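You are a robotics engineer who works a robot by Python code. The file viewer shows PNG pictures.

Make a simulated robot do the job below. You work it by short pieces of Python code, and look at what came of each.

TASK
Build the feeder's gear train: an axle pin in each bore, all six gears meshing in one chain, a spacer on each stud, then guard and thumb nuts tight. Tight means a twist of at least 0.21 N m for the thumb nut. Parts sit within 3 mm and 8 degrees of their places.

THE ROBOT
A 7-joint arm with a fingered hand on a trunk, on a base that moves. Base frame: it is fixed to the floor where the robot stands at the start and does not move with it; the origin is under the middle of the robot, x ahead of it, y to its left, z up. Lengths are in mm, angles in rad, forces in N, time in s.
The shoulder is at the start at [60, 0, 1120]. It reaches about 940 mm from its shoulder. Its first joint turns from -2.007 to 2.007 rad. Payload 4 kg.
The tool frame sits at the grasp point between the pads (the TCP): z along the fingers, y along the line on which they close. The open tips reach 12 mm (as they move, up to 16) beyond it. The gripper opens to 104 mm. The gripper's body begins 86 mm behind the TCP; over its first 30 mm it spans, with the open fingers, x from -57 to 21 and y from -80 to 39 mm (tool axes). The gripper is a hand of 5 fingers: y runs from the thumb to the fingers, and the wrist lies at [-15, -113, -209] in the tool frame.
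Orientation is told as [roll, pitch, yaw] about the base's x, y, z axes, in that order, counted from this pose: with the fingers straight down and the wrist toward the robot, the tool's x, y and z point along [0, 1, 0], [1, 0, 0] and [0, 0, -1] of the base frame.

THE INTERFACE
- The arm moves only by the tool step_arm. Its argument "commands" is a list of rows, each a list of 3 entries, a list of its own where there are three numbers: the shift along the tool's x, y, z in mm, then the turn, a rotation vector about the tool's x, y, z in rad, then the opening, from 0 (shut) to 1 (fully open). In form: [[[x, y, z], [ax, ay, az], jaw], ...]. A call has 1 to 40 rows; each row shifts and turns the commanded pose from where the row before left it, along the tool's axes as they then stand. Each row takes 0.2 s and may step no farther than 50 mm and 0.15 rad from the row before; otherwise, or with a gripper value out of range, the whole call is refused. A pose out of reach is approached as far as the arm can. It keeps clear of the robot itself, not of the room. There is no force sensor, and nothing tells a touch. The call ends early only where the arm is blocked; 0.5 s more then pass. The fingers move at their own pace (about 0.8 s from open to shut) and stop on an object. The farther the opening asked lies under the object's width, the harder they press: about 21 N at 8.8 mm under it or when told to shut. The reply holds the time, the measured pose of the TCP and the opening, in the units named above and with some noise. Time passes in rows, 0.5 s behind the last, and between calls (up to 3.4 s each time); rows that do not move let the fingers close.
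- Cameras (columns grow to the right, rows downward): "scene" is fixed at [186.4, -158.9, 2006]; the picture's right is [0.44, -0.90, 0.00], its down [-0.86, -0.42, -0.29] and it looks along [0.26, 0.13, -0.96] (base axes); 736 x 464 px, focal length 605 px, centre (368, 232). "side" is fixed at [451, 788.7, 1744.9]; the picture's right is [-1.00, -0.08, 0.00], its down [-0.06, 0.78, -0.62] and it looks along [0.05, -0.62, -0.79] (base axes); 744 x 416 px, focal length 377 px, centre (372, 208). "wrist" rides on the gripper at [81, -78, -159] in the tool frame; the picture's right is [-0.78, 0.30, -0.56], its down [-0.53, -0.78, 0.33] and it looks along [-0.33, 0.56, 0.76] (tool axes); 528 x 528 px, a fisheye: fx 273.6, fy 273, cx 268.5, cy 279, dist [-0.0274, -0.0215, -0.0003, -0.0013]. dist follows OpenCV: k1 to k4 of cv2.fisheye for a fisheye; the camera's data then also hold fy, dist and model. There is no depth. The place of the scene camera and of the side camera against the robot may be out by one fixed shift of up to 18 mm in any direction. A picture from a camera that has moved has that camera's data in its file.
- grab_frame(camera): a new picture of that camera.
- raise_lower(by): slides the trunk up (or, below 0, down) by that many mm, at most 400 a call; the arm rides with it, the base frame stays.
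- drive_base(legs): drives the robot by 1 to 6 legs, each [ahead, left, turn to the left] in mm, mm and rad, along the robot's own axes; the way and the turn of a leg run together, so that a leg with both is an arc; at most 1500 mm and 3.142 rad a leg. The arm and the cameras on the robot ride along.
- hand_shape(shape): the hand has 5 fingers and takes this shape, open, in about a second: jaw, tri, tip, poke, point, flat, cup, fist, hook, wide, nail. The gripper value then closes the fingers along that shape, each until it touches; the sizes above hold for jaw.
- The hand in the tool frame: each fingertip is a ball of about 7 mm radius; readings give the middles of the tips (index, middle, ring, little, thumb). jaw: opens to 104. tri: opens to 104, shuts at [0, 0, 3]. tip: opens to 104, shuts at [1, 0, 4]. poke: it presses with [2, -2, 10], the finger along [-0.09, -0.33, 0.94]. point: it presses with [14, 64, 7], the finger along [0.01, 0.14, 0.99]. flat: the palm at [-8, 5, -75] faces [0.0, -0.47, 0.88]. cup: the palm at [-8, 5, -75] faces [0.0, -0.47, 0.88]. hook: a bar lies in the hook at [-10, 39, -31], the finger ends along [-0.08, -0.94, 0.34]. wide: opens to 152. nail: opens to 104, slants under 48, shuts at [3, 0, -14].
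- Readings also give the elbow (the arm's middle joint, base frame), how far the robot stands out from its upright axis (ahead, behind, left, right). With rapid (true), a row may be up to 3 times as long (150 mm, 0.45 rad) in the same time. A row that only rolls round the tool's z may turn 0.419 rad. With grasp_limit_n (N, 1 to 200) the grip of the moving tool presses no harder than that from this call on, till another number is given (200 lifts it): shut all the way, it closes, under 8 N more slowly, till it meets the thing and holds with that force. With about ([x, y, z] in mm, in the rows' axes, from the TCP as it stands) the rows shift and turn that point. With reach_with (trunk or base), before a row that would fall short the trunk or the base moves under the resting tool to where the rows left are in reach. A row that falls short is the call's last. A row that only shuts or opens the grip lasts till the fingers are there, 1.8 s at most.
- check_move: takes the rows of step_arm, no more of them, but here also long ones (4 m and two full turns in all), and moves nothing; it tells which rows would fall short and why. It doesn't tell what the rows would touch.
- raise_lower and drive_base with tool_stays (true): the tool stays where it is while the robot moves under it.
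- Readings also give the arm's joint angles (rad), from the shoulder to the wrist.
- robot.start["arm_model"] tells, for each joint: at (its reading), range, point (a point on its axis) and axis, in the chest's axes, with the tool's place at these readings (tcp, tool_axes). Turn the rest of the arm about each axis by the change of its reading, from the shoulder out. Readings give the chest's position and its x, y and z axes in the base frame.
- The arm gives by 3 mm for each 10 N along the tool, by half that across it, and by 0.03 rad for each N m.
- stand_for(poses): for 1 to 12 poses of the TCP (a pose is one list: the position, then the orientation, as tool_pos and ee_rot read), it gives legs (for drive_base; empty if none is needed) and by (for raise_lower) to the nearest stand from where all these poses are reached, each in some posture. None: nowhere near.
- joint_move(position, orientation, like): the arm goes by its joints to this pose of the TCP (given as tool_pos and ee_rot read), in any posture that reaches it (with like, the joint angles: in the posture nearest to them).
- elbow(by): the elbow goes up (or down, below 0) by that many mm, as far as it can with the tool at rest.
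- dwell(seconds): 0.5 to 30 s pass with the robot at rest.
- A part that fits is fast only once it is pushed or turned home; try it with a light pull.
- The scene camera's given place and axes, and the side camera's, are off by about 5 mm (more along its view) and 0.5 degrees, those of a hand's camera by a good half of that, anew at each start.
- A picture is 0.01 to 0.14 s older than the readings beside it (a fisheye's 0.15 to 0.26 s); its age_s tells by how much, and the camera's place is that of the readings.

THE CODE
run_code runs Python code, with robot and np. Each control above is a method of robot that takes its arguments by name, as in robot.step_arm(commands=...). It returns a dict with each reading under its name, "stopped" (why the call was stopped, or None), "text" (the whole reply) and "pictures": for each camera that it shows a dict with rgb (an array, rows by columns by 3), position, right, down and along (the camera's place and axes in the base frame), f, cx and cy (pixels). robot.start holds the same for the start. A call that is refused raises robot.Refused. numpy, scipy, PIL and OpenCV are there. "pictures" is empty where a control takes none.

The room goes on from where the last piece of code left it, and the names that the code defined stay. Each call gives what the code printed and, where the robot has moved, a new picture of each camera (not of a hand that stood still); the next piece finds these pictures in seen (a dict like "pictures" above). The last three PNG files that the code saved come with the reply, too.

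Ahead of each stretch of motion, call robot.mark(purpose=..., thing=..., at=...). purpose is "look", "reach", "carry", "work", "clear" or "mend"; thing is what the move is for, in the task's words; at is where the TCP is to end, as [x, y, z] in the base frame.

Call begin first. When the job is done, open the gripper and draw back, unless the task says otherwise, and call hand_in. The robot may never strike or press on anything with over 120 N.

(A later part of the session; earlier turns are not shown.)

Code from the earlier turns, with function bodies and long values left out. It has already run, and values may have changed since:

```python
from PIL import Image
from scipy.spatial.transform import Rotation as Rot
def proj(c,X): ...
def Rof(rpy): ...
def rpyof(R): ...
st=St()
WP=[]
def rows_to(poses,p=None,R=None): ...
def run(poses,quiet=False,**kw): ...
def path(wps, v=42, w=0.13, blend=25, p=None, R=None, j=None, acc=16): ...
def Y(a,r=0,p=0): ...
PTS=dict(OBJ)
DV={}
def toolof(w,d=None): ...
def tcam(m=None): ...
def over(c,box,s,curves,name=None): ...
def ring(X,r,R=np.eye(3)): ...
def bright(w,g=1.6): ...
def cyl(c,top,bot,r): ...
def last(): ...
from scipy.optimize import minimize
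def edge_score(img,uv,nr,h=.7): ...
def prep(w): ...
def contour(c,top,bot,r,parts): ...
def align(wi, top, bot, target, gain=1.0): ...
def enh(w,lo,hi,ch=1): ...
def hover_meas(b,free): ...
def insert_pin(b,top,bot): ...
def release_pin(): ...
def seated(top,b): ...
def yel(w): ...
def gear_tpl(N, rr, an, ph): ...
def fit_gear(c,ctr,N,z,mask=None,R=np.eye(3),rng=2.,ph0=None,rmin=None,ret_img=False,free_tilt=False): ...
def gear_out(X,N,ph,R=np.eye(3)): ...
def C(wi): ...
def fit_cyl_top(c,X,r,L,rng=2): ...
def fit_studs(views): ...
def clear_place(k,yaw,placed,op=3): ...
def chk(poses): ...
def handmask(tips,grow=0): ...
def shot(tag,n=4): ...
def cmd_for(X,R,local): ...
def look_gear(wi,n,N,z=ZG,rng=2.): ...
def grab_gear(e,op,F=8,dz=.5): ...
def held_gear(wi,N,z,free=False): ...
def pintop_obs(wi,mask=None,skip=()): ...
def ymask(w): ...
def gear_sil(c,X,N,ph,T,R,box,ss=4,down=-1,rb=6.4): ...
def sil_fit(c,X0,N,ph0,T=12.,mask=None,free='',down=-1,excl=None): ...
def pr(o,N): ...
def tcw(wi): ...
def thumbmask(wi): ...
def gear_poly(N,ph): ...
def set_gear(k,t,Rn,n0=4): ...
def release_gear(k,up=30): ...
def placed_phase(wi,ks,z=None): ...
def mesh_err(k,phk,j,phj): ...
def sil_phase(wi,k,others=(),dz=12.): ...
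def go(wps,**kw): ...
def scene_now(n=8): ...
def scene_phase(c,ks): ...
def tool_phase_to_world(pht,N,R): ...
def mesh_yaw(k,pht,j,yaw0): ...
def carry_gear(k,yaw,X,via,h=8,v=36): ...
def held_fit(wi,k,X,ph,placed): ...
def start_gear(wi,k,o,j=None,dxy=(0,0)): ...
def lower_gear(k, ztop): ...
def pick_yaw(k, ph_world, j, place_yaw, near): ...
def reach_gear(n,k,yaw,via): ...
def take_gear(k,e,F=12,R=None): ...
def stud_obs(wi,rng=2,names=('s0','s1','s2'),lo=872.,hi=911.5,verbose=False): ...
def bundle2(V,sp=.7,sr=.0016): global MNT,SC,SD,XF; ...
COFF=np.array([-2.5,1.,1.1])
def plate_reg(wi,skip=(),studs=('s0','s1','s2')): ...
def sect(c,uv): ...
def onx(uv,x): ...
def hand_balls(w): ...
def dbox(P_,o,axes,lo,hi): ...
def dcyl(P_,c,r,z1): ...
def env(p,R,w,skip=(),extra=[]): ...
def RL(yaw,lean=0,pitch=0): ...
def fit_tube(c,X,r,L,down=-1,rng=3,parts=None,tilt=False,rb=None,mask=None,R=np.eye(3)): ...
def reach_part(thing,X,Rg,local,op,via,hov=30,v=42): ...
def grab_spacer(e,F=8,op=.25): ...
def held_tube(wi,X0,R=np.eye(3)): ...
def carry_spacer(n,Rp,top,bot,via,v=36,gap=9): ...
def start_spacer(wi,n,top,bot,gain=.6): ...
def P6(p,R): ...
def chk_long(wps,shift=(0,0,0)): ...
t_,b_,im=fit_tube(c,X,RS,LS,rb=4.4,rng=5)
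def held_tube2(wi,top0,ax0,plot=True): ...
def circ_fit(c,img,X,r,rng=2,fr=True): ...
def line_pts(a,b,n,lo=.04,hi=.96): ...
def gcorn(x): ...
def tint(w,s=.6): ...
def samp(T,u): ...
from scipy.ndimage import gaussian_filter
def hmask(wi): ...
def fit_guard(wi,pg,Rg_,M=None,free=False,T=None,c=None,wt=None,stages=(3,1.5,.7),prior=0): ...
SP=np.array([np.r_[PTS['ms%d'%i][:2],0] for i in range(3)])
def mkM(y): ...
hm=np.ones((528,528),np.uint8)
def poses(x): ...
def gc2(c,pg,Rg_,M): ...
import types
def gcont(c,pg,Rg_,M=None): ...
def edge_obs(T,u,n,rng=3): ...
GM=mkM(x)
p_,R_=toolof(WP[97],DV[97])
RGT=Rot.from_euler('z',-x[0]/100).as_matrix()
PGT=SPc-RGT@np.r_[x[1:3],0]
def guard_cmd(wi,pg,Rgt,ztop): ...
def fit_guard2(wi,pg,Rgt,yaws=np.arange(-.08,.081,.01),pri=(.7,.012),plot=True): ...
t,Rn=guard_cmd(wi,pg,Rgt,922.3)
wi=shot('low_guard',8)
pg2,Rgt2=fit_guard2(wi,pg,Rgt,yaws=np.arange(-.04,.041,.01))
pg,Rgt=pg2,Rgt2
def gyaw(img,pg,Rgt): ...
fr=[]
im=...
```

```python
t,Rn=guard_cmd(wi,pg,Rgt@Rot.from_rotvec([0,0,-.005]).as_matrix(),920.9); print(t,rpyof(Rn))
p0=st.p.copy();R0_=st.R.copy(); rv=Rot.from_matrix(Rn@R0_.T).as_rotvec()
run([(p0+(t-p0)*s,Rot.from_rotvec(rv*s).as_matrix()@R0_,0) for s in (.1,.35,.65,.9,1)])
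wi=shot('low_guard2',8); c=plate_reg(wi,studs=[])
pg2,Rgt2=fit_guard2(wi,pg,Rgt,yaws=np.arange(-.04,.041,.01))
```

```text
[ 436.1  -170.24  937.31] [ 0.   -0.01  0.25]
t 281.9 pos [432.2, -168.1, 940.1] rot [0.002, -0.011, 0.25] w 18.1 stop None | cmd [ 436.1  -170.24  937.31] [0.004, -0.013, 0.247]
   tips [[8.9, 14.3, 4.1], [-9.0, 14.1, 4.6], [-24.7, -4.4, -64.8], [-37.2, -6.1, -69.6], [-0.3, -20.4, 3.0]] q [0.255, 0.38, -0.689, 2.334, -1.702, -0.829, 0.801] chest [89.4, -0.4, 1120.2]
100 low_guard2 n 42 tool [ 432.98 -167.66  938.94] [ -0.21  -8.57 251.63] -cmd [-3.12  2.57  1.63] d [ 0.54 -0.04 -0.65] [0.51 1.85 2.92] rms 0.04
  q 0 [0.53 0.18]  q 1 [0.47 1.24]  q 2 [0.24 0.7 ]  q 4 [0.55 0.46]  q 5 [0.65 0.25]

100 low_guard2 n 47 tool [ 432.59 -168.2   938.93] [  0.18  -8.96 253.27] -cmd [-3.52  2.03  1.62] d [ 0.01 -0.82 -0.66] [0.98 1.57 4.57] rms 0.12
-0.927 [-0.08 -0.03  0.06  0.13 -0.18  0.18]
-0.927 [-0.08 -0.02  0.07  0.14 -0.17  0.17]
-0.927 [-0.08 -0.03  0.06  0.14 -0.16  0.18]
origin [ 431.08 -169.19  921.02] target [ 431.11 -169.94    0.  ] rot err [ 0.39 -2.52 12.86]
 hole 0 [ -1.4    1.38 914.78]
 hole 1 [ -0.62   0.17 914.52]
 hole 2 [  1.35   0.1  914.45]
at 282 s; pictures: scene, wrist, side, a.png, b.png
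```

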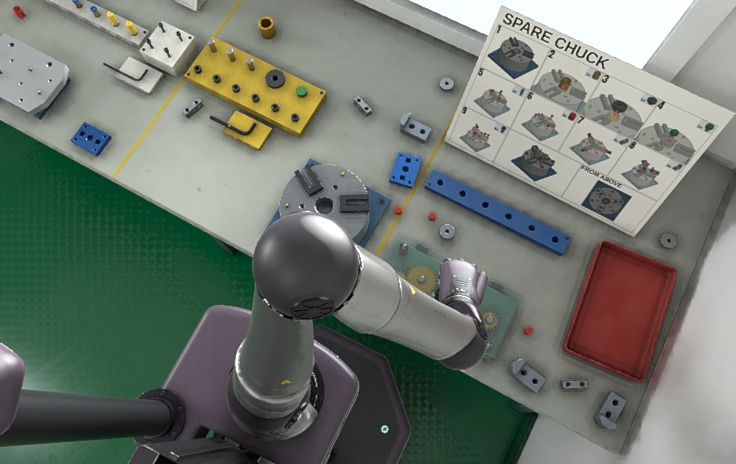

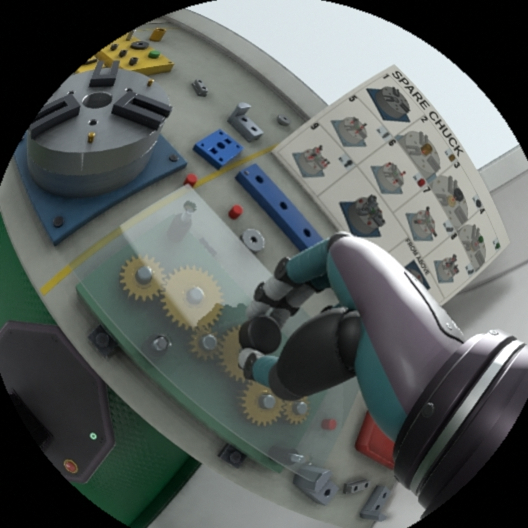

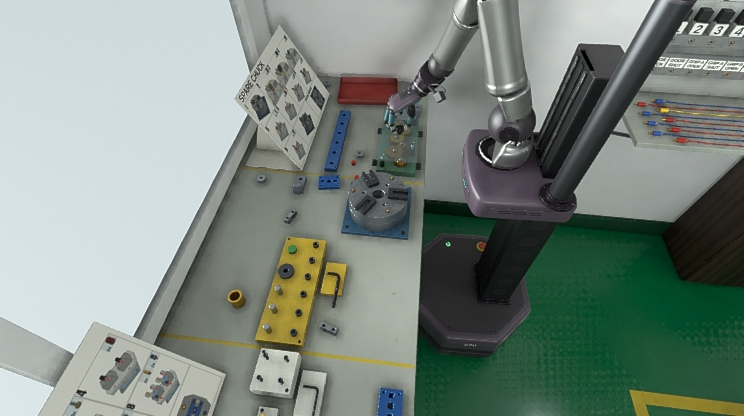

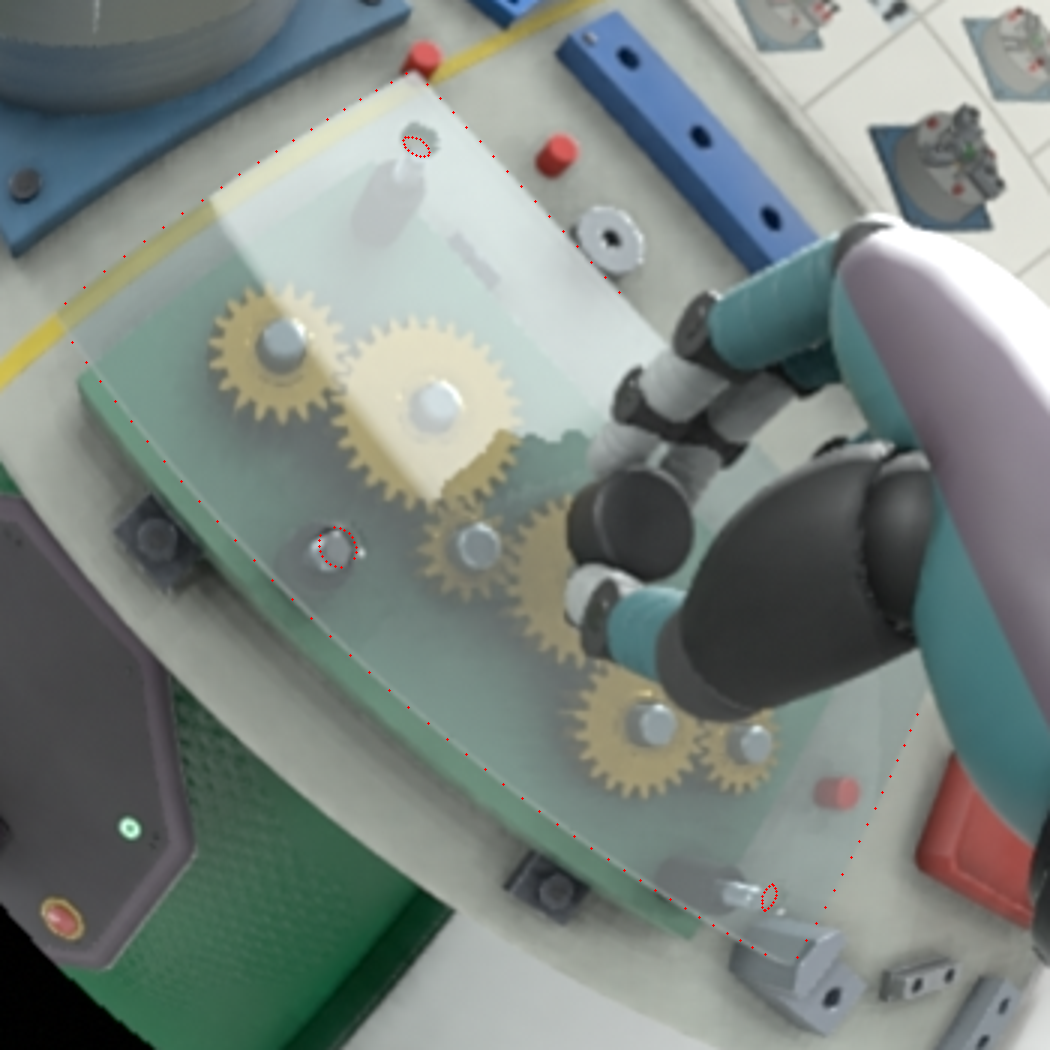

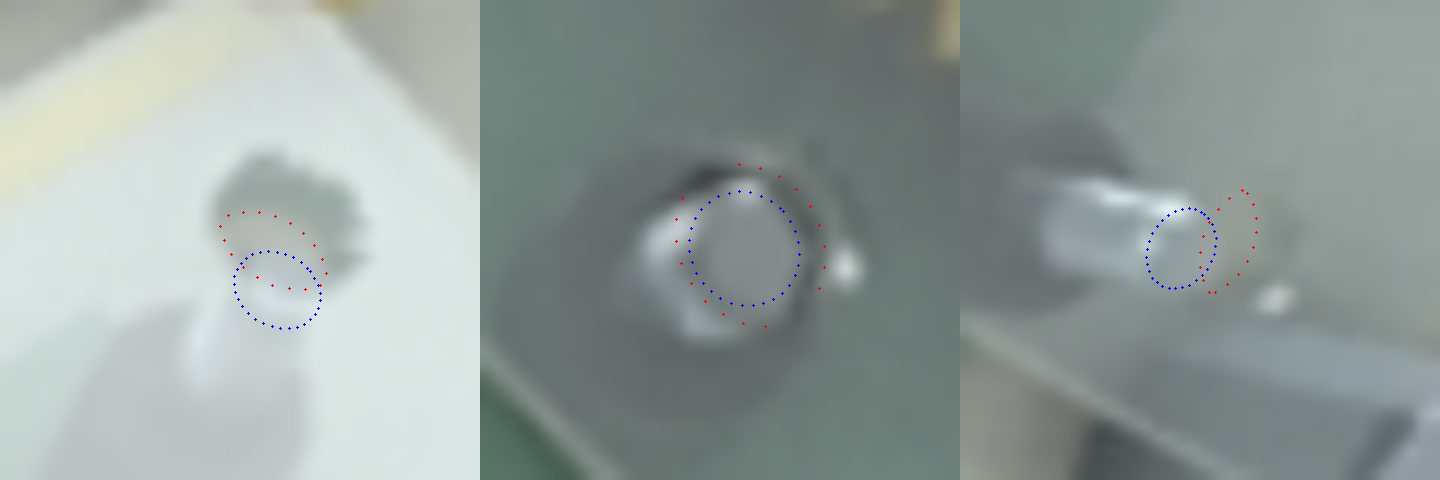

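```python
pg,Rgt=pg2,Rgt2
t,Rn=guard_cmd(wi,pg,Rgt,921.); print(t,rpyof(Rn))
Rn=Rof([st.R is None or rpyof(st.R)[0],rpyof(st.R)[1],rpyof(Rn)[2]])
p0=st.p.copy();R0_=st.R.copy(); rv=Rot.from_matrix(Rn@R0_.T).as_rotvec()
ps=[(p0+(t-p0)*s,Rot.from_rotvec(rv*s).as_matrix()@R0_,0) for s in (.25,.7,1)]+[(t-[0,0,d],Rn,0) for d in (.7,2,3.5,5,6.5)]
run(ps)
wi=shot('on_guard',8); c=plate_reg(wi,studs=[])
pg2,Rgt2=fit_guard2(wi,pg,Rgt,yaws=np.arange(-.04,.041,.01),pri=(2,.03))
```

```text
[ 436.2  -171.    937.28] [ 0.   -0.01  0.23]
t 283.9 pos [432.8, -168.9, 932.2] rot [0.002, -0.006, 0.233] w 18.1 stop None | cmd [ 436.2  -171.    930.78] [0.004, -0.013, 0.234]
   tips [[8.9, 14.3, 4.1], [-9.0, 14.1, 4.6], [-24.7, -4.4, -64.8], [-37.2, -6.1, -69.6], [-0.3, -20.4, 3.0]] q [0.262, 0.403, -0.681, 2.339, -1.662, -0.824, 0.777] chest [89.4, -0.4, 1120.2]
101 on_guard n 45 tool [ 432.96 -169.27  932.72] [  0.84  -6.61 232.47] -cmd [-3.23  1.73  1.94] d [-0.39 -0.09 -0.43] [-1.18  2.28  0.59] rms 0.04
  q 0 [ 0.79 -0.18]  q 1 [0.7  1.35]  q 2 [0.39 0.44]  q 4 [0.35 0.39]  q 5 [ 0.73 -0.14]

101 on_guard n 50 tool [ 432.53 -169.66  932.66] [  1.13  -7.11 233.77] -cmd [-3.66  1.34  1.88] d [-0.96 -0.67 -0.5 ] [-0.78  1.85  1.89] rms 0.16
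-0.941 [-0.83 -0.24  0.37 -0.38  0.58  1.12]
-0.941 [-0.8  -0.25  0.35 -0.29  0.86  1.15]
-0.941 [-0.79 -0.24  0.34 -0.29  0.89  1.15]
origin [ 430.94 -171.46  914.38] target [ 431.11 -169.94    0.  ] rot err [-2.72  5.45  4.55]
 hole 0 [ -0.7   -1.32 907.43]
 hole 1 [ -0.43  -1.75 908.1 ]
 hole 2 [  0.27  -1.77 908.55]
at 284 s; pictures: scene, wrist, side, a.png, b.png
```

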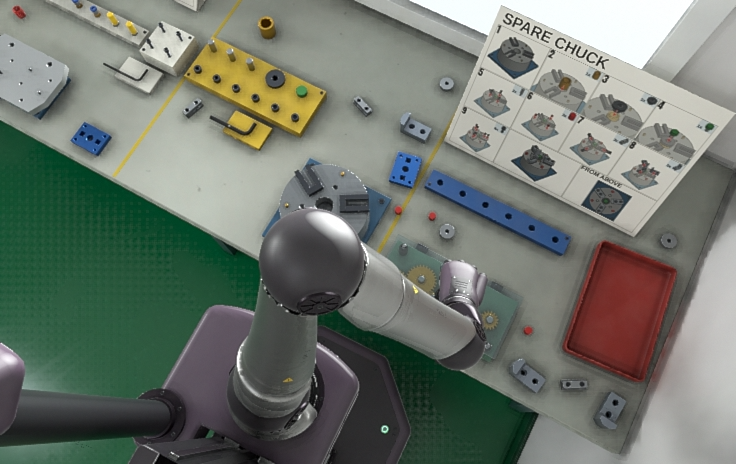

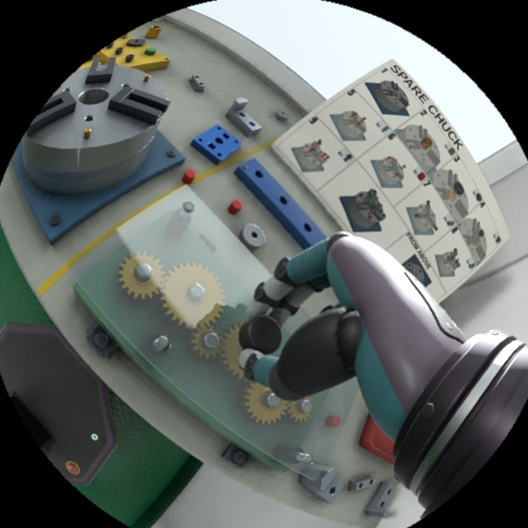

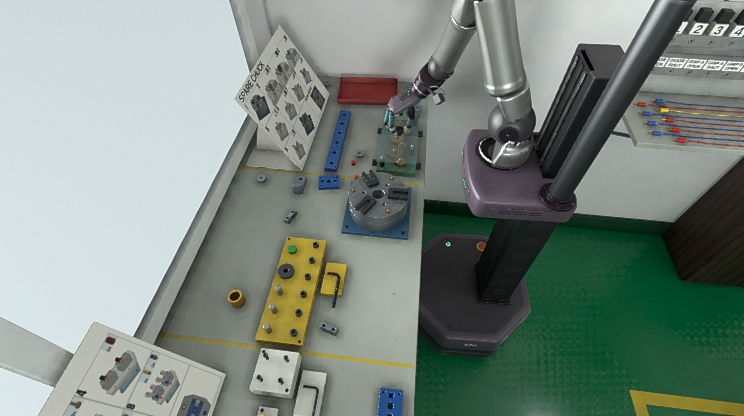

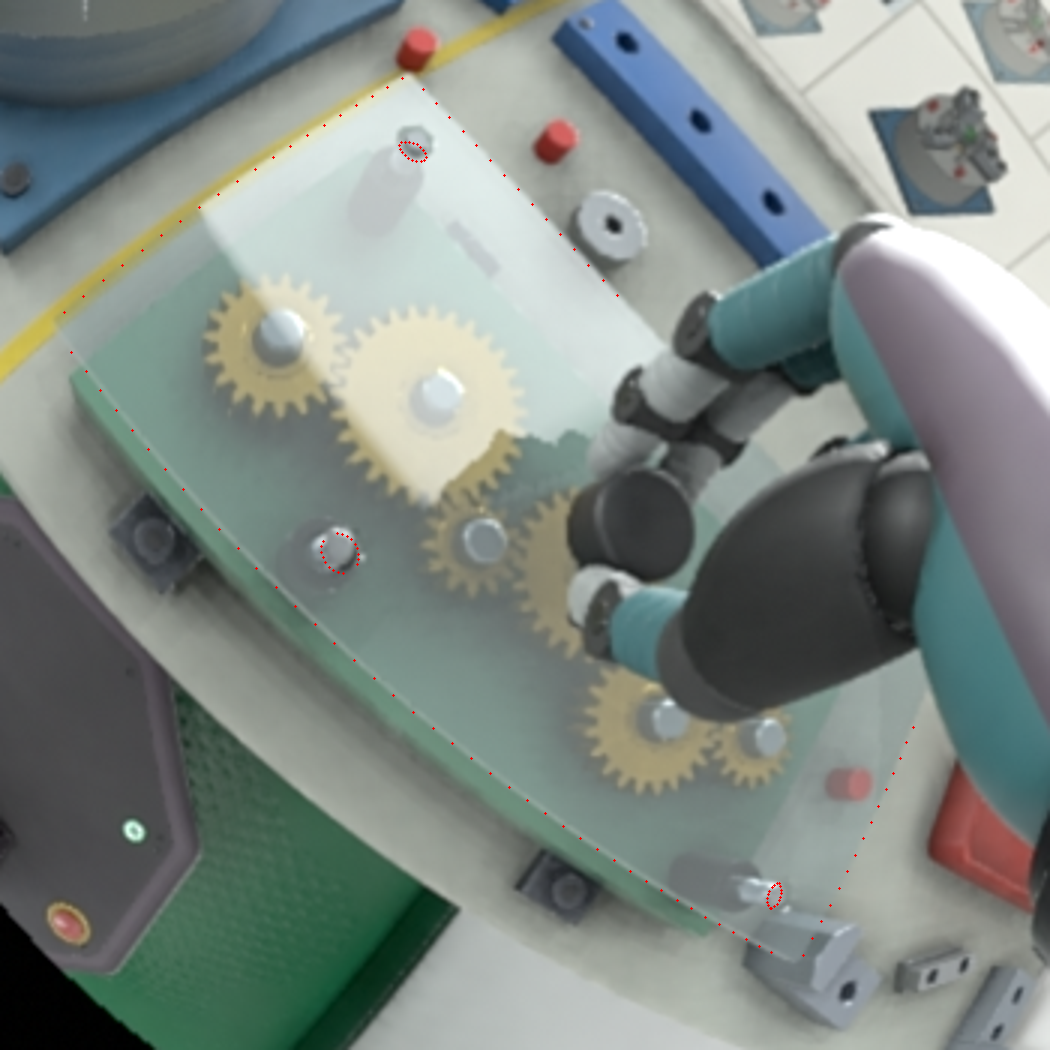

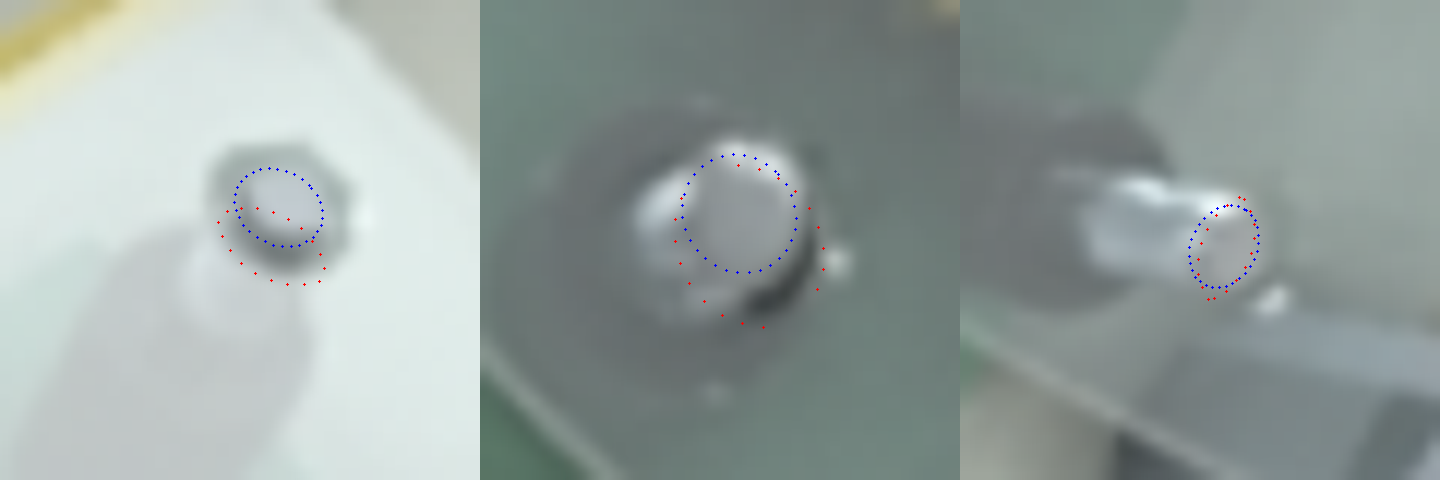

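```python
pg,Rgt=pg2,Rgt2
t=st.p+[0.2,.6,-11.6]
run(path([(t,None,0)],v=3.5,acc=2,blend=1))
wi=shot('down_guard',8); c=plate_reg(wi,studs=[])
pg2,Rgt2=fit_guard2(wi,pg,Rgt,yaws=np.arange(-.04,.041,.01),pri=(2,.03))
```

```text
t 285.2 pos [433.0, -168.3, 920.9] rot [0.002, -0.007, 0.232] w 18.5 stop None | cmd [ 436.4  -170.4   919.18] [0.004, -0.013, 0.234]
   tips [[8.5, 12.5, 3.4], [-9.0, 14.1, 4.6], [-24.7, -4.4, -64.8], [-37.2, -6.1, -69.6], [-0.8, -21.3, 3.7]] q [0.276, 0.445, -0.661, 2.34, -1.606, -0.833, 0.723] chest [89.0, -0.5, 1120.3]
102 down_guard n 45 tool [ 433.42 -168.59  920.91] [  0.77  -7.7  231.27] -cmd [-2.97  1.81  1.73] d [ 0.27 -0.42 -0.14] [ 1.55  0.14 -1.19] rms 0.04
  q 0 [ 0.52 -0.1 ]  q 1 [-0.    0.36]  q 2 [0.11 0.37]  q 4 [0.23 0.81]  q 5 [0.8  0.09]

102 down_guard n 50 tool [ 433.01 -168.8   921.34] [  1.39  -6.92 232.08] -cmd [-3.38  1.6   2.16] d [-0.04 -0.78  0.41] [ 1.97  1.04 -0.38] rms 0.1
-0.904 [ 0.07 -0.21 -0.75  0.77 -0.31 -0.66]
-0.903 [ 0.4   0.26 -0.38  0.33 -0.13 -0.27]
-0.89 [ 0.02  0.42 -0.21  0.32  0.75 -1.36]
origin [ 431.19 -170.57  903.8 ] target [ 431.11 -169.94    0.  ] rot err [ 5.06  2.32 -3.73]
 hole 0 [  0.46  -0.79 897.83]
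 hole 1 [  0.23  -0.44 897.75]
 hole 2 [ -0.34  -0.41 896.99]
at 285 s; pictures: scene, wrist, side, a.png, b.png
```

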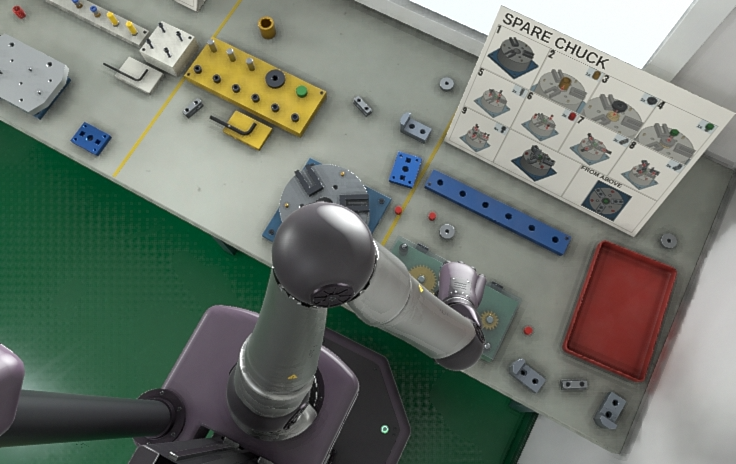

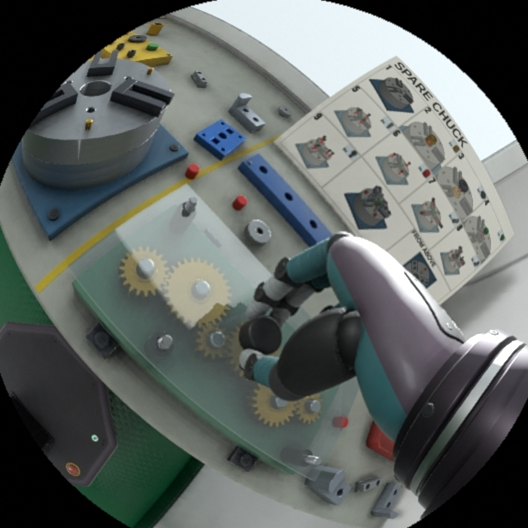

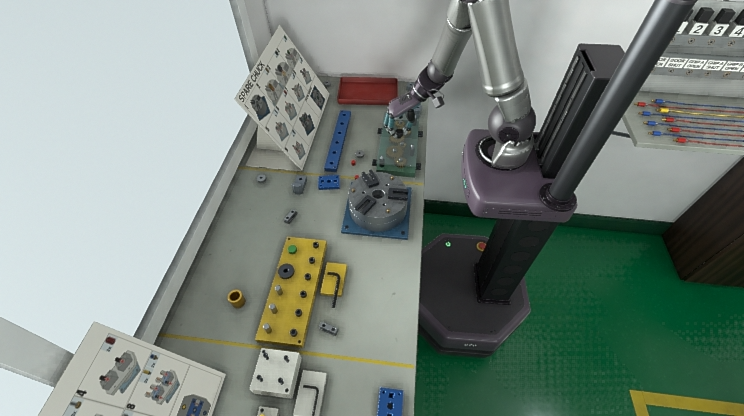

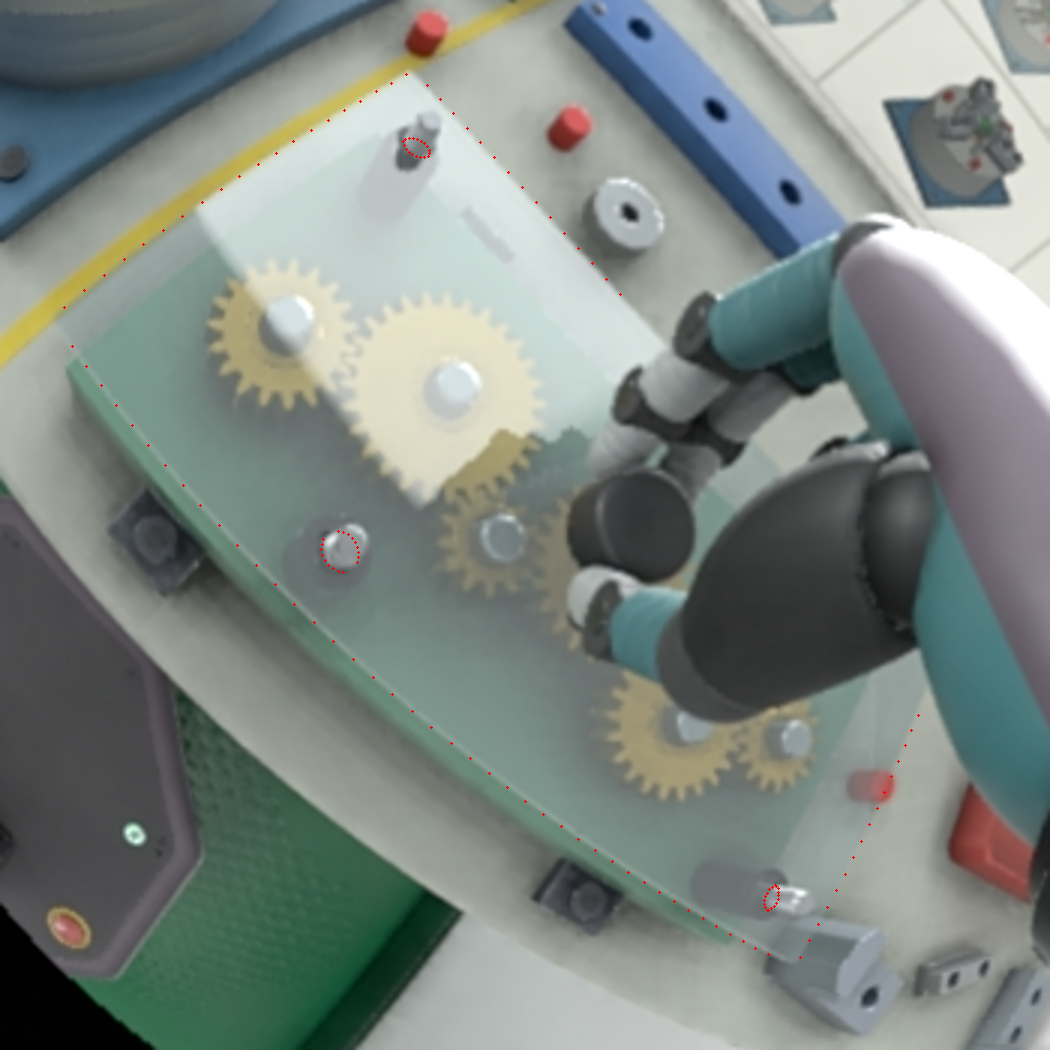

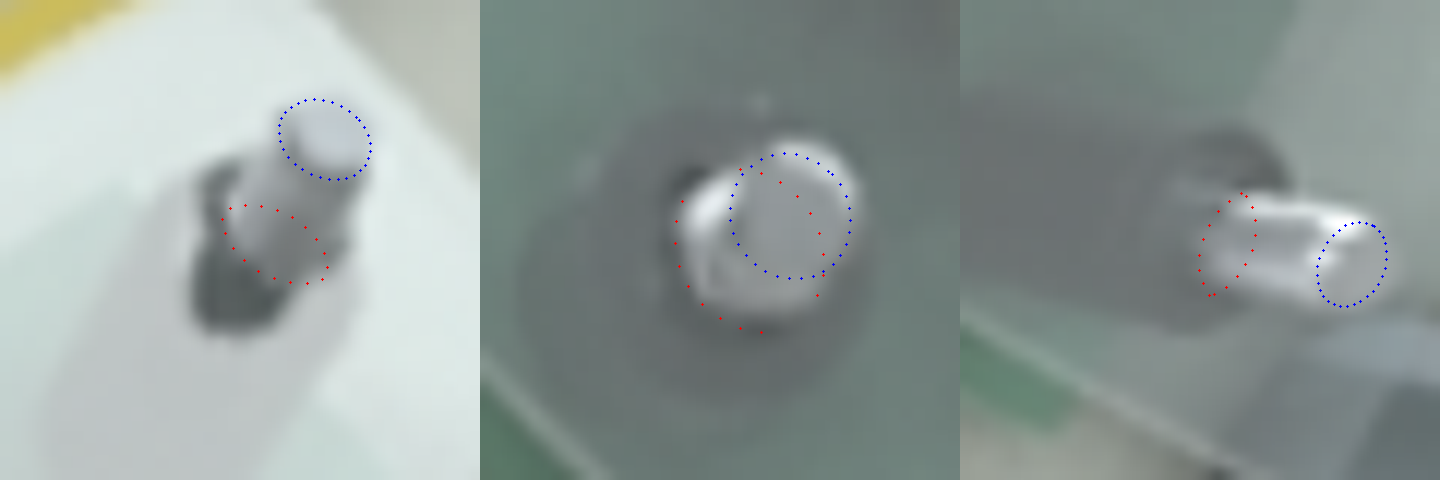

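```python
print(st.last["joints allow a turn about the tool's z of"])
def turn_check(n,y0,y1,shift=(0,0,0),z=914,pre=None,step=.4):
    S=np.r_[PTS['m'+n][:2],z]-np.array(shift,float); y=rpyof(st.R)[2]
    ps=[(st.p+[0,0,40],st.R,st.j),(S+[0,0,40],st.R,st.j)]
    k=max(1,int(np.ceil(abs(y0-y)/1.))); ys=list(np.linspace(y,y0,k+1)[1:]); ps+=[(S+[0,0,40],Y(a),st.j) for a in ys]; n0=len(ps)
    yy=np.linspace(y0,y1,int(abs(y1-y0)/step)+2); ps+=[(S,Y(a),st.j) for a in yy]
    r=robot.check_move(commands=rows_to(ps)); return r['text'].split('fingertips')[0],n0,yy
for n in ('s0','s1','s2'):
    for y0,y1 in [(1.5,-1.5),(2.2,-2.2),(3,-3)]:
        tx,n0,yy=turn_check(n,y0,y1); print(n,y0,y1,n0,tx[:420].strip())
```

```text
[4.887, -5.061]
s0 1.5 -1.5 4 every row is in reach
s0 2.2 -2.2 4 every row is in reach
s0 3 -3 5 every row is in reach
s1 1.5 -1.5 4 would fall short: row 10, 11, 12, 13 (row 10: joint 4 at its end (1 is at the shoulder); short by 2.0 mm and 0.192 rad; another posture of the arm reaches the last pose; with reach_with the robot looks for a place from which the rows are in reach)
s1 2.2 -2.2 4 would fall short: row 12, 13, 14, 15 (row 12: joint 4 at its end (1 is at the shoulder); short by 2.0 mm and 0.192 rad; another posture of the arm reaches the last pose; with reach_with the robot looks for a place from which the rows are in reach)
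s1 3 -3 5 would fall short: row 15, 16, 17, 18 (row 15: joint 4 at its end (1 is at the shoulder); short by 2.0 mm and 0.192 rad; another posture of the arm reaches the last pose; with reach_with the robot looks for a place from which the rows are in reach)
s2 1.5 -1.5 4 every row is in reach
s2 2.2 -2.2 4 every row is in reach
s2 3 -3 5 every row is in reach
at 285 s; pictures: scene, wrist, side
```

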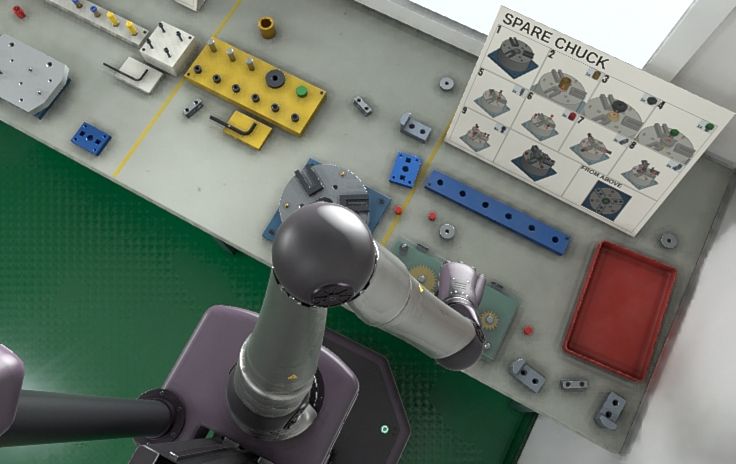

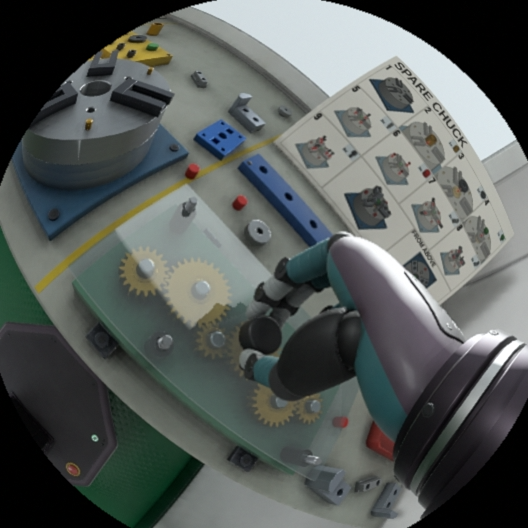

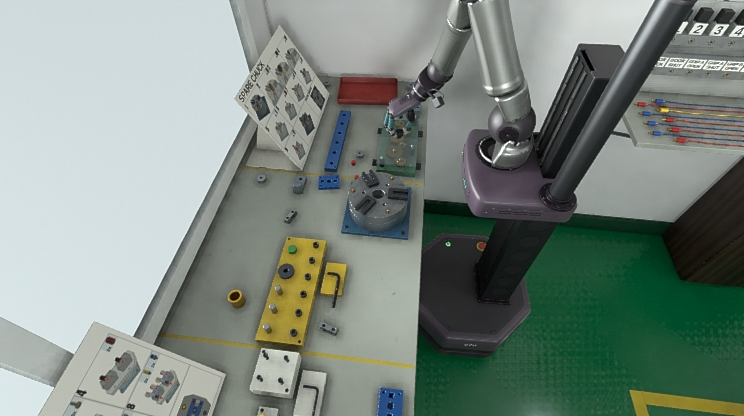

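```python
N0=np.r_[PTS['n0'][:2],865.5]; ims=[]
for w in (89,92,94,102):
    c=C(w); m=proj(c,N0-[0,0,6]).astype(int)
    ims.append(over(bright(c,1.2),(m[0]-22,m[1]-22,m[0]+22,m[1]+22),9,[(cyl(c,N0,N0-[0,0,14.5],15)[::2],(255,0,0))]))
    print(w,c['position'])
ims2=[]
for w in (89,92,94,102):
    c=C(w); m=proj(c,N0-[0,0,6]).astype(int)
    ims2.append(over(bright(c,1.2),(m[0]-22,m[1]-22,m[0]+22,m[1]+22),9,[]))
Image.fromarray(np.vstack([np.hstack(ims),np.hstack(ims2)])).save('a.png')
```

```text
89 [ 397.92  -57.37 1152.4 ]
92 [ 315.59 -224.81 1120.36]
94 [ 310.38 -223.1  1063.54]
102 [ 341.07 -109.5  1080.46]
at 285 s; pictures: a.png
```

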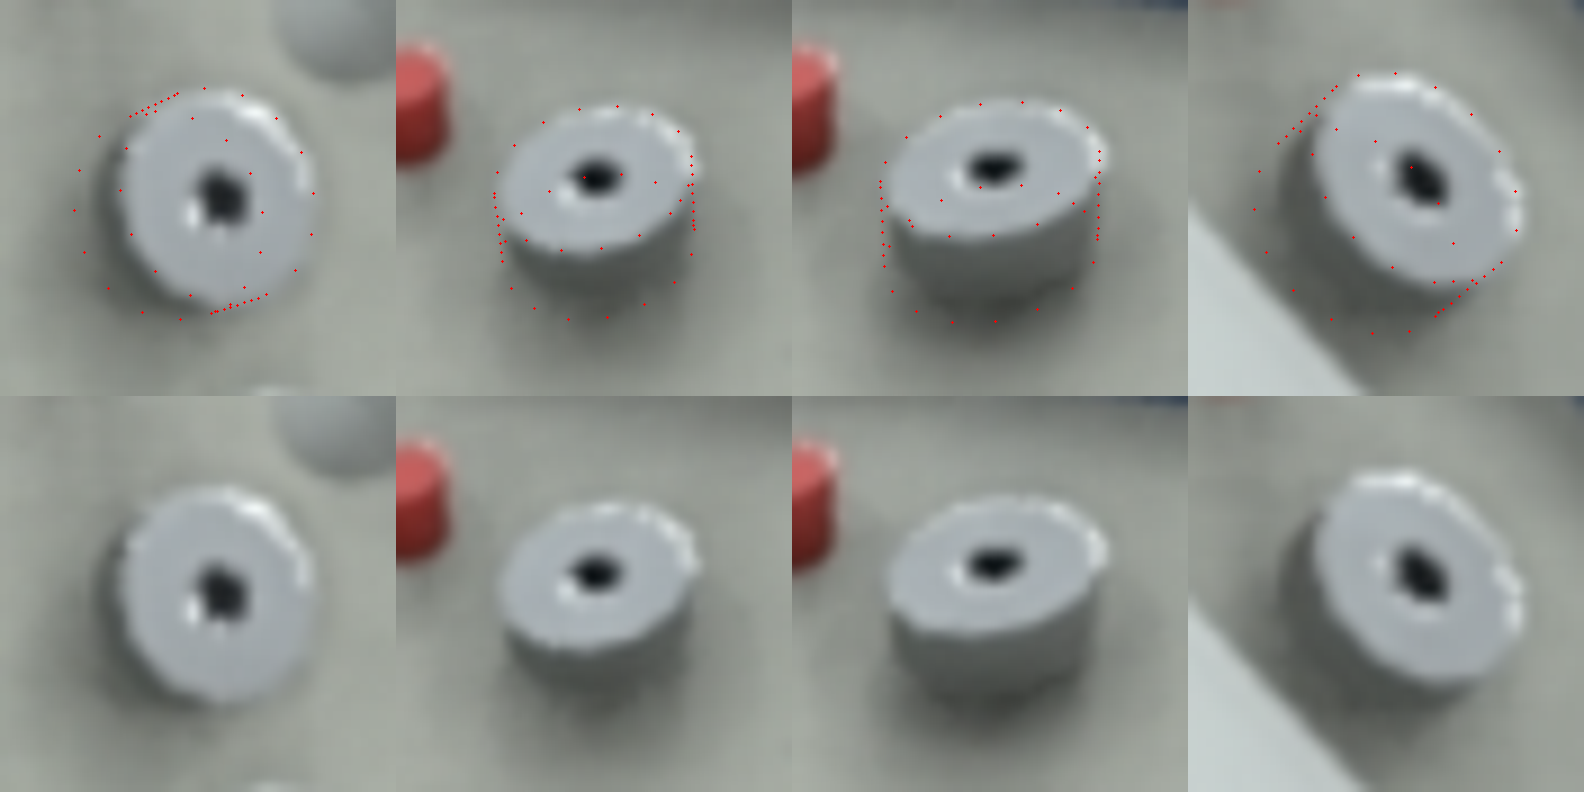

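```python
vs=(89,92,93,94,98,102); IM={w:prep(C(w)) for w in vs}; CC={w:C(w) for w in vs}
def ncont(c,x):
    t=np.array(x[:3]); return contour(c,t,t-[0,0,x[4]],x[3],[('t',-180,170,36),('s+',.2,.8,4),('s-',.2,.8,4),('b',20,160,14)])
f=lambda x:-sum(edge_score(IM[w],*ncont(CC[w],x)).mean() for w in vs)
x0=np.r_[N0,15,10]; s=minimize(f,x0,method='Nelder-Mead',options=dict(xatol=.02,fatol=1e-4,initial_simplex=x0+np.vstack([np.zeros(5),np.eye(5)*.7]))); print(s.x)
ims=[]
for w in (89,92,94,102):
    c=C(w); m=proj(c,N0-[0,0,6]).astype(int); b=bright(c,1.8)
    ims.append(over(b,(m[0]-22,m[1]-22,m[0]+22,m[1]+22),9,[(ncont(c,s.x)[0],(255,0,0)),(proj(c,ring(np.r_[s.x[:2],851],8))[::2],(0,0,255))]))
Image.fromarray(np.hstack(ims)).save('a.png'); NX=s.x.copy()
```

```text
[ 558.4  -122.13  865.42   14.93   10.26]
at 285 s; pictures: a.png
```

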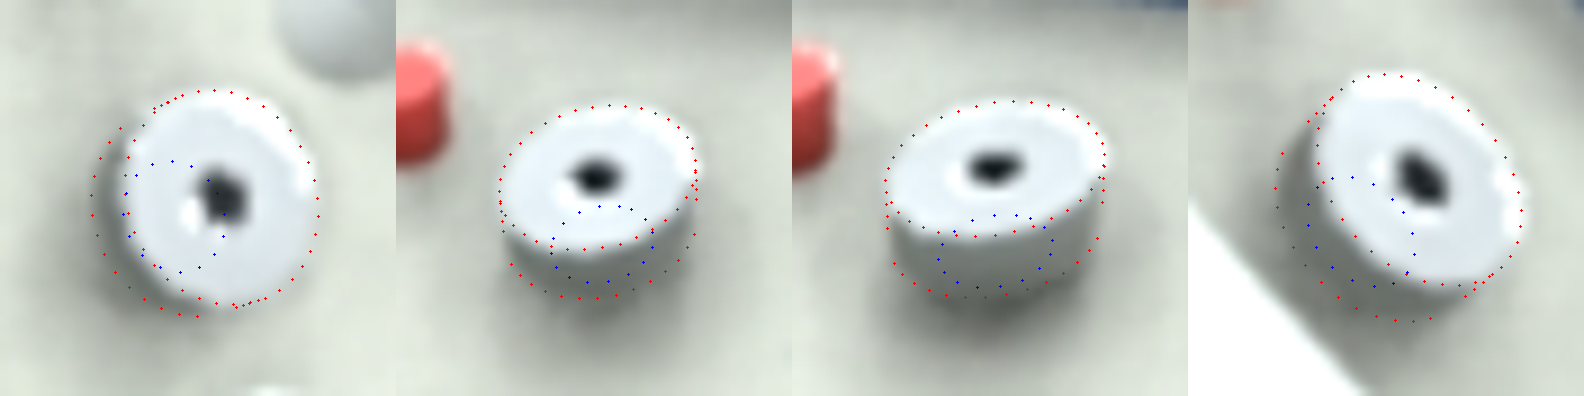

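```python
RN,TN,ZN=14.93,10.26,865.4; N0=np.r_[NX[:2],ZN]
NLOC=np.array([0,-1.,-2.2])   # nut top centre in the tool at the grip
p0=st.p.copy()
robot.mark(purpose='clear',thing='guard',at=[float(p0[0]),float(p0[1]),955.])
run([(p0,st.R,.4),(p0,st.R,.4)],quiet=True)
Rg=Y(2.2); gk=N0-Rg@NLOC-COFF
robot.mark(purpose='reach',thing='thumb nut',at=[float(x) for x in gk])
wps=[(p0+[0,0,38],st.R,.4),((490,-150,975),Y(1.0),.41),((552,-124,955),Y(1.9),.42),(gk+[0,0,55],Rg,.42),(gk+[0,0,28],Rg,.42)]
go(wps,v=30,w=.14,acc=10,blend=14)
wi=shot('hov_n0',6); c=C(wi)
t_,b_,im=fit_tube(c,N0,RN,TN,rb=4.2,rng=5); print(t_)
Image.fromarray(im).save('a.png')
p_,R_=toolof(WP[wi],DV[wi]); print('in tool',R_.T@(t_-p_))
```

```text
t 290.8 pos [557.3, -121.2, 892.0] rot [0.002, -0.001, 2.195] w 43.4 stop None | cmd [ 560.31 -122.32  890.1 ] [0.0, 0.0, 2.2]
   tips [[9.0, 27.6, 4.6], [-9.3, 28.5, 4.0], [-24.9, -7.3, -54.8], [-37.2, -7.5, -62.2], [0.2, -29.4, 4.0]] q [0.157, 0.92, -0.37, 1.44, -2.576, -1.48, 0.222] chest [90.6, -0.1, 1119.7]
Traceback (most recent call last):
  File "code112", line 11, in <module>
    wi=shot('hov_n0',6); c=C(wi)
  File "code34", line 18, in shot
    w=wshot(tag,n); wi=last(); w['mask']=handmask(w['read']['fingertips']); DV[wi]=np.zeros(6)
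                                         ~~~~~~~~^^^^^^^^^^^^^^^^^^^^^^^^^
  File "code34", line 13, in handmask
    m[np.hypot(xx-268,yy-279)>274]=0
      ~~~~~~~~^^^^^^^^^^^^^^^
ValueError: operands could not be broadcast together with shapes (528,528) (17,)
at 291 s; pictures: scene, wrist, side
```

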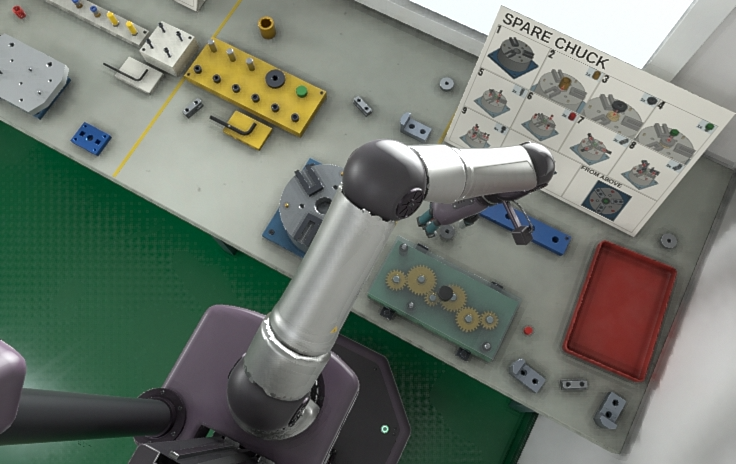

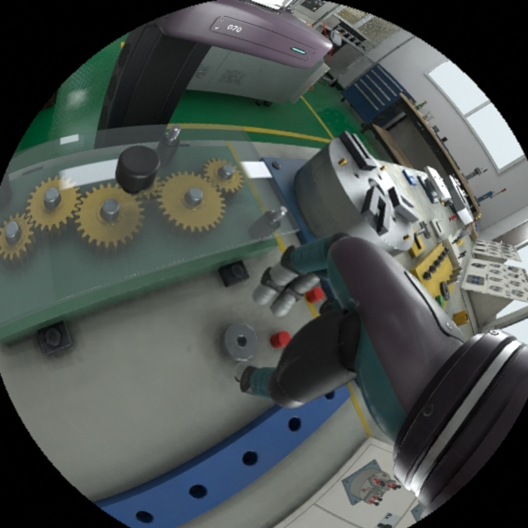

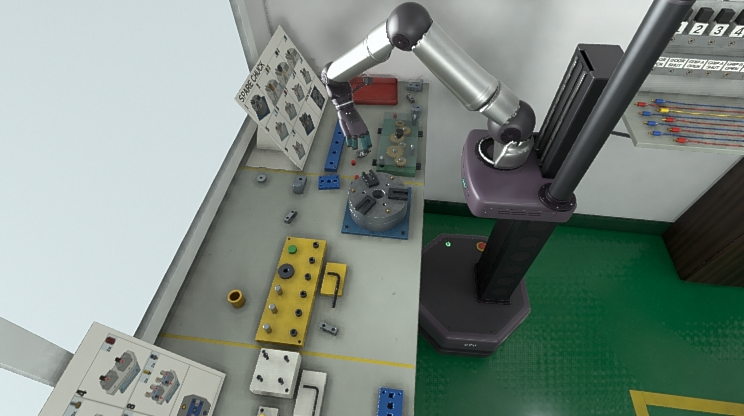

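```python
yy,xx=np.mgrid[:528,:528]
import dis
G=globals(); used={}
def gl(co):
    s={i.argval for i in dis.get_instructions(co) if i.opname=='LOAD_GLOBAL'}
    for k in co.co_consts:
        if hasattr(k,'co_code'): s|=gl(k)
    return s
todo=['shot','plate_reg','reg','fit_tube','path','run','go','env','C','tcw','toolof','align','rect','over','bright','fk','scene_now','fit_guard2'];seen_=set()
while todo:
    k=todo.pop()
    if k in seen_: continue
    seen_.add(k)
    for g_ in gl(G[k].__code__):
        if g_ in G:
            if isinstance(G[g_],types.FunctionType) and G[g_].__globals__ is G: todo.append(g_)
            elif not callable(G[g_]) and not isinstance(G[g_],types.ModuleType): used.setdefault(g_,[]).append(k)
print({k:v[:2] for k,v in used.items()})
WP.pop()
wi=shot('hov_n0',6); c=C(wi)
t_,b_,im=fit_tube(c,N0,RN,TN,rb=4.2,rng=5); print(t_)
Image.fromarray(im).save('a.png')
p_,R_=toolof(WP[wi],DV[wi]); print('in tool',R_.T@(t_-p_))
```

```text
{'GM': ['fit_guard2', 'gcont'], 'PGT': ['fit_guard2'], 'WP': ['fit_guard2', 'C'], 'hm': ['fit_guard2'], 'SP': ['fit_guard2'], 'RGT': ['fit_guard2'], 'DV': ['fit_guard2', 'C'], 'MNT': ['C', 'tcam'], 'AN': ['ring'], 'CT': ['toolof', 'tcam'], 'RCT': ['toolof', 'tcam'], 'W0': ['tcam'], 'SC': ['scene_now'], 'robot': ['avg', 'go'], 'AA': ['fk'], 'Q0': ['fk'], 'AM': ['fk'], 'AP': ['fk'], 'dl': ['env'], 'PU': ['env'], 'B2': ['env'], 'PTS': ['env', 'reg'], 'PV': ['env'], 'nl': ['env'], 'PN': ['env'], 'ez': ['env'], 'st': ['path', 'run'], 'R0': ['Rof', 'rpyof'], 'LOG': ['run'], 'OBS': ['reg', 'pintop_obs'], 'HM2': ['pintop_obs', 'stud_obs'], 'pts': ['poster_obs'], 'REFN': ['poster_obs'], 'HM': ['poster_obs'], 'A_': ['poster_obs', 'prect'], 'ev': ['poster_obs', 'prect'], 'eu': ['poster_obs', 'prect'], 'xx': ['handmask'], 'yy':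 ['handmask'], 'TOFF': ['handmask']}
103 hov_n0 unregistered; tool [ 558.07 -120.99  891.58] [  -0.7     2.3  2195.64] -cmd [-2.24  1.34  1.48]
[ 558.24 -123.11  865.4 ]
in tool [ 1.12 -1.76 26.18]
at 291 s; pictures: a.png
```

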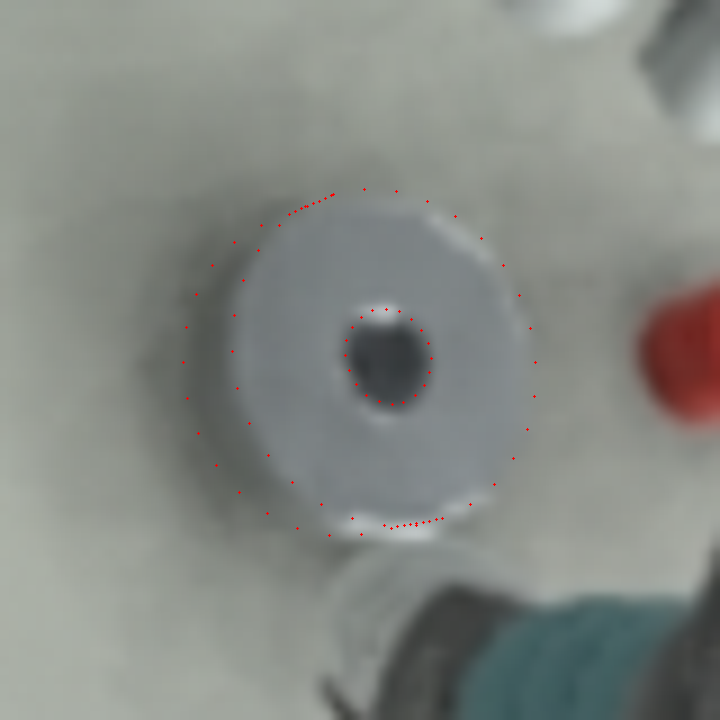

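```python
def nut_hole(wi,X0,c=None,R=np.eye(3),show=True):
    # centre of the top face from the dark hole (X0: guess; R: frame whose z is normal to the face)
    c=c or C(wi); f32=WP[wi]['f32'].mean(2); X=np.array(X0,float)
    for it in range(3):
        a=np.arange(-8,8.01,.2); A,B=np.meshgrid(a,a); P_=X+A[...,None]*R[:,0]+B[...,None]*R[:,1]; u=proj(c,P_.reshape(-1,3)); v=samp(f32,u).reshape(A.shape); rr=np.hypot(A,B)
        bg=np.median(v[(rr>6)&(rr<8)]); dk=np.percentile(v[rr<4],15); w=np.clip((bg-v)/(bg-dk),0,1); w=(w>.5)*(rr<6.5)
        X=X+(w*A).sum()/w.sum()*R[:,0]+(w*B).sum()/w.sum()*R[:,1]
    return X,np.sqrt(w.sum()*.04/np.pi)
t_,rh=nut_hole(wi,t_); print(t_,rh,R_.T@(t_-p_))
NLOC=np.array([0,-1.3,-2.2])
e=R_@(R_.T@(t_-p_)-NLOC); t=st.p+e
robot.mark(purpose='reach',thing='thumb nut',at=[float(x) for x in t+COFF])
ps=path([(t+[0,0,16],None,.42),(t,None,.42)],v=10,acc=5,blend=4)
run(ps+[(t,st.R,.32),(t,st.R,0),(t,st.R,0),(t,st.R,0)],grasp_limit_n=12)
wi=shot('grip_n0',6); c=tcw(wi)
nt,rh=nut_hole(wi,NLOC,c); print(nt,rh)
over(bright(c,1.5),(215,290,305,380),9,[(contour(c,nt,nt+[0,0,TN],RN,[('t',-180,170,36),('b',10,170,14)])[0],(255,0,0))],'a.png');
```

```text
[ 558.8  -123.51  865.4 ] 3.8875896640471694 [ 0.9  -2.41 26.18]
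t 293.8 pos [557.3, -122.8, 863.0] rot [0.002, -0.001, 2.195] w 26.2 stop None | cmd [ 560.29 -123.8   861.72] [0.0, 0.0, 2.2]
   tips [[8.3, 19.2, 3.7], [-9.2, 17.4, 3.3], [-24.7, -6.4, -63.5], [-35.5, -5.5, -69.9], [0.4, -18.4, 1.5]] q [0.175, 0.977, -0.346, 1.433, -2.569, -1.428, 0.208] chest [91.3, 0.7, 1120.4]
104 grip_n0 unregistered; tool [ 557.12 -122.7   862.65] [   0.95   -0.38 2195.52] -cmd [-3.17  1.1   0.93]
[ 0.28  1.89 -2.2 ] 3.899035799289081
at 294 s; pictures: scene, wrist, side, a.png
```

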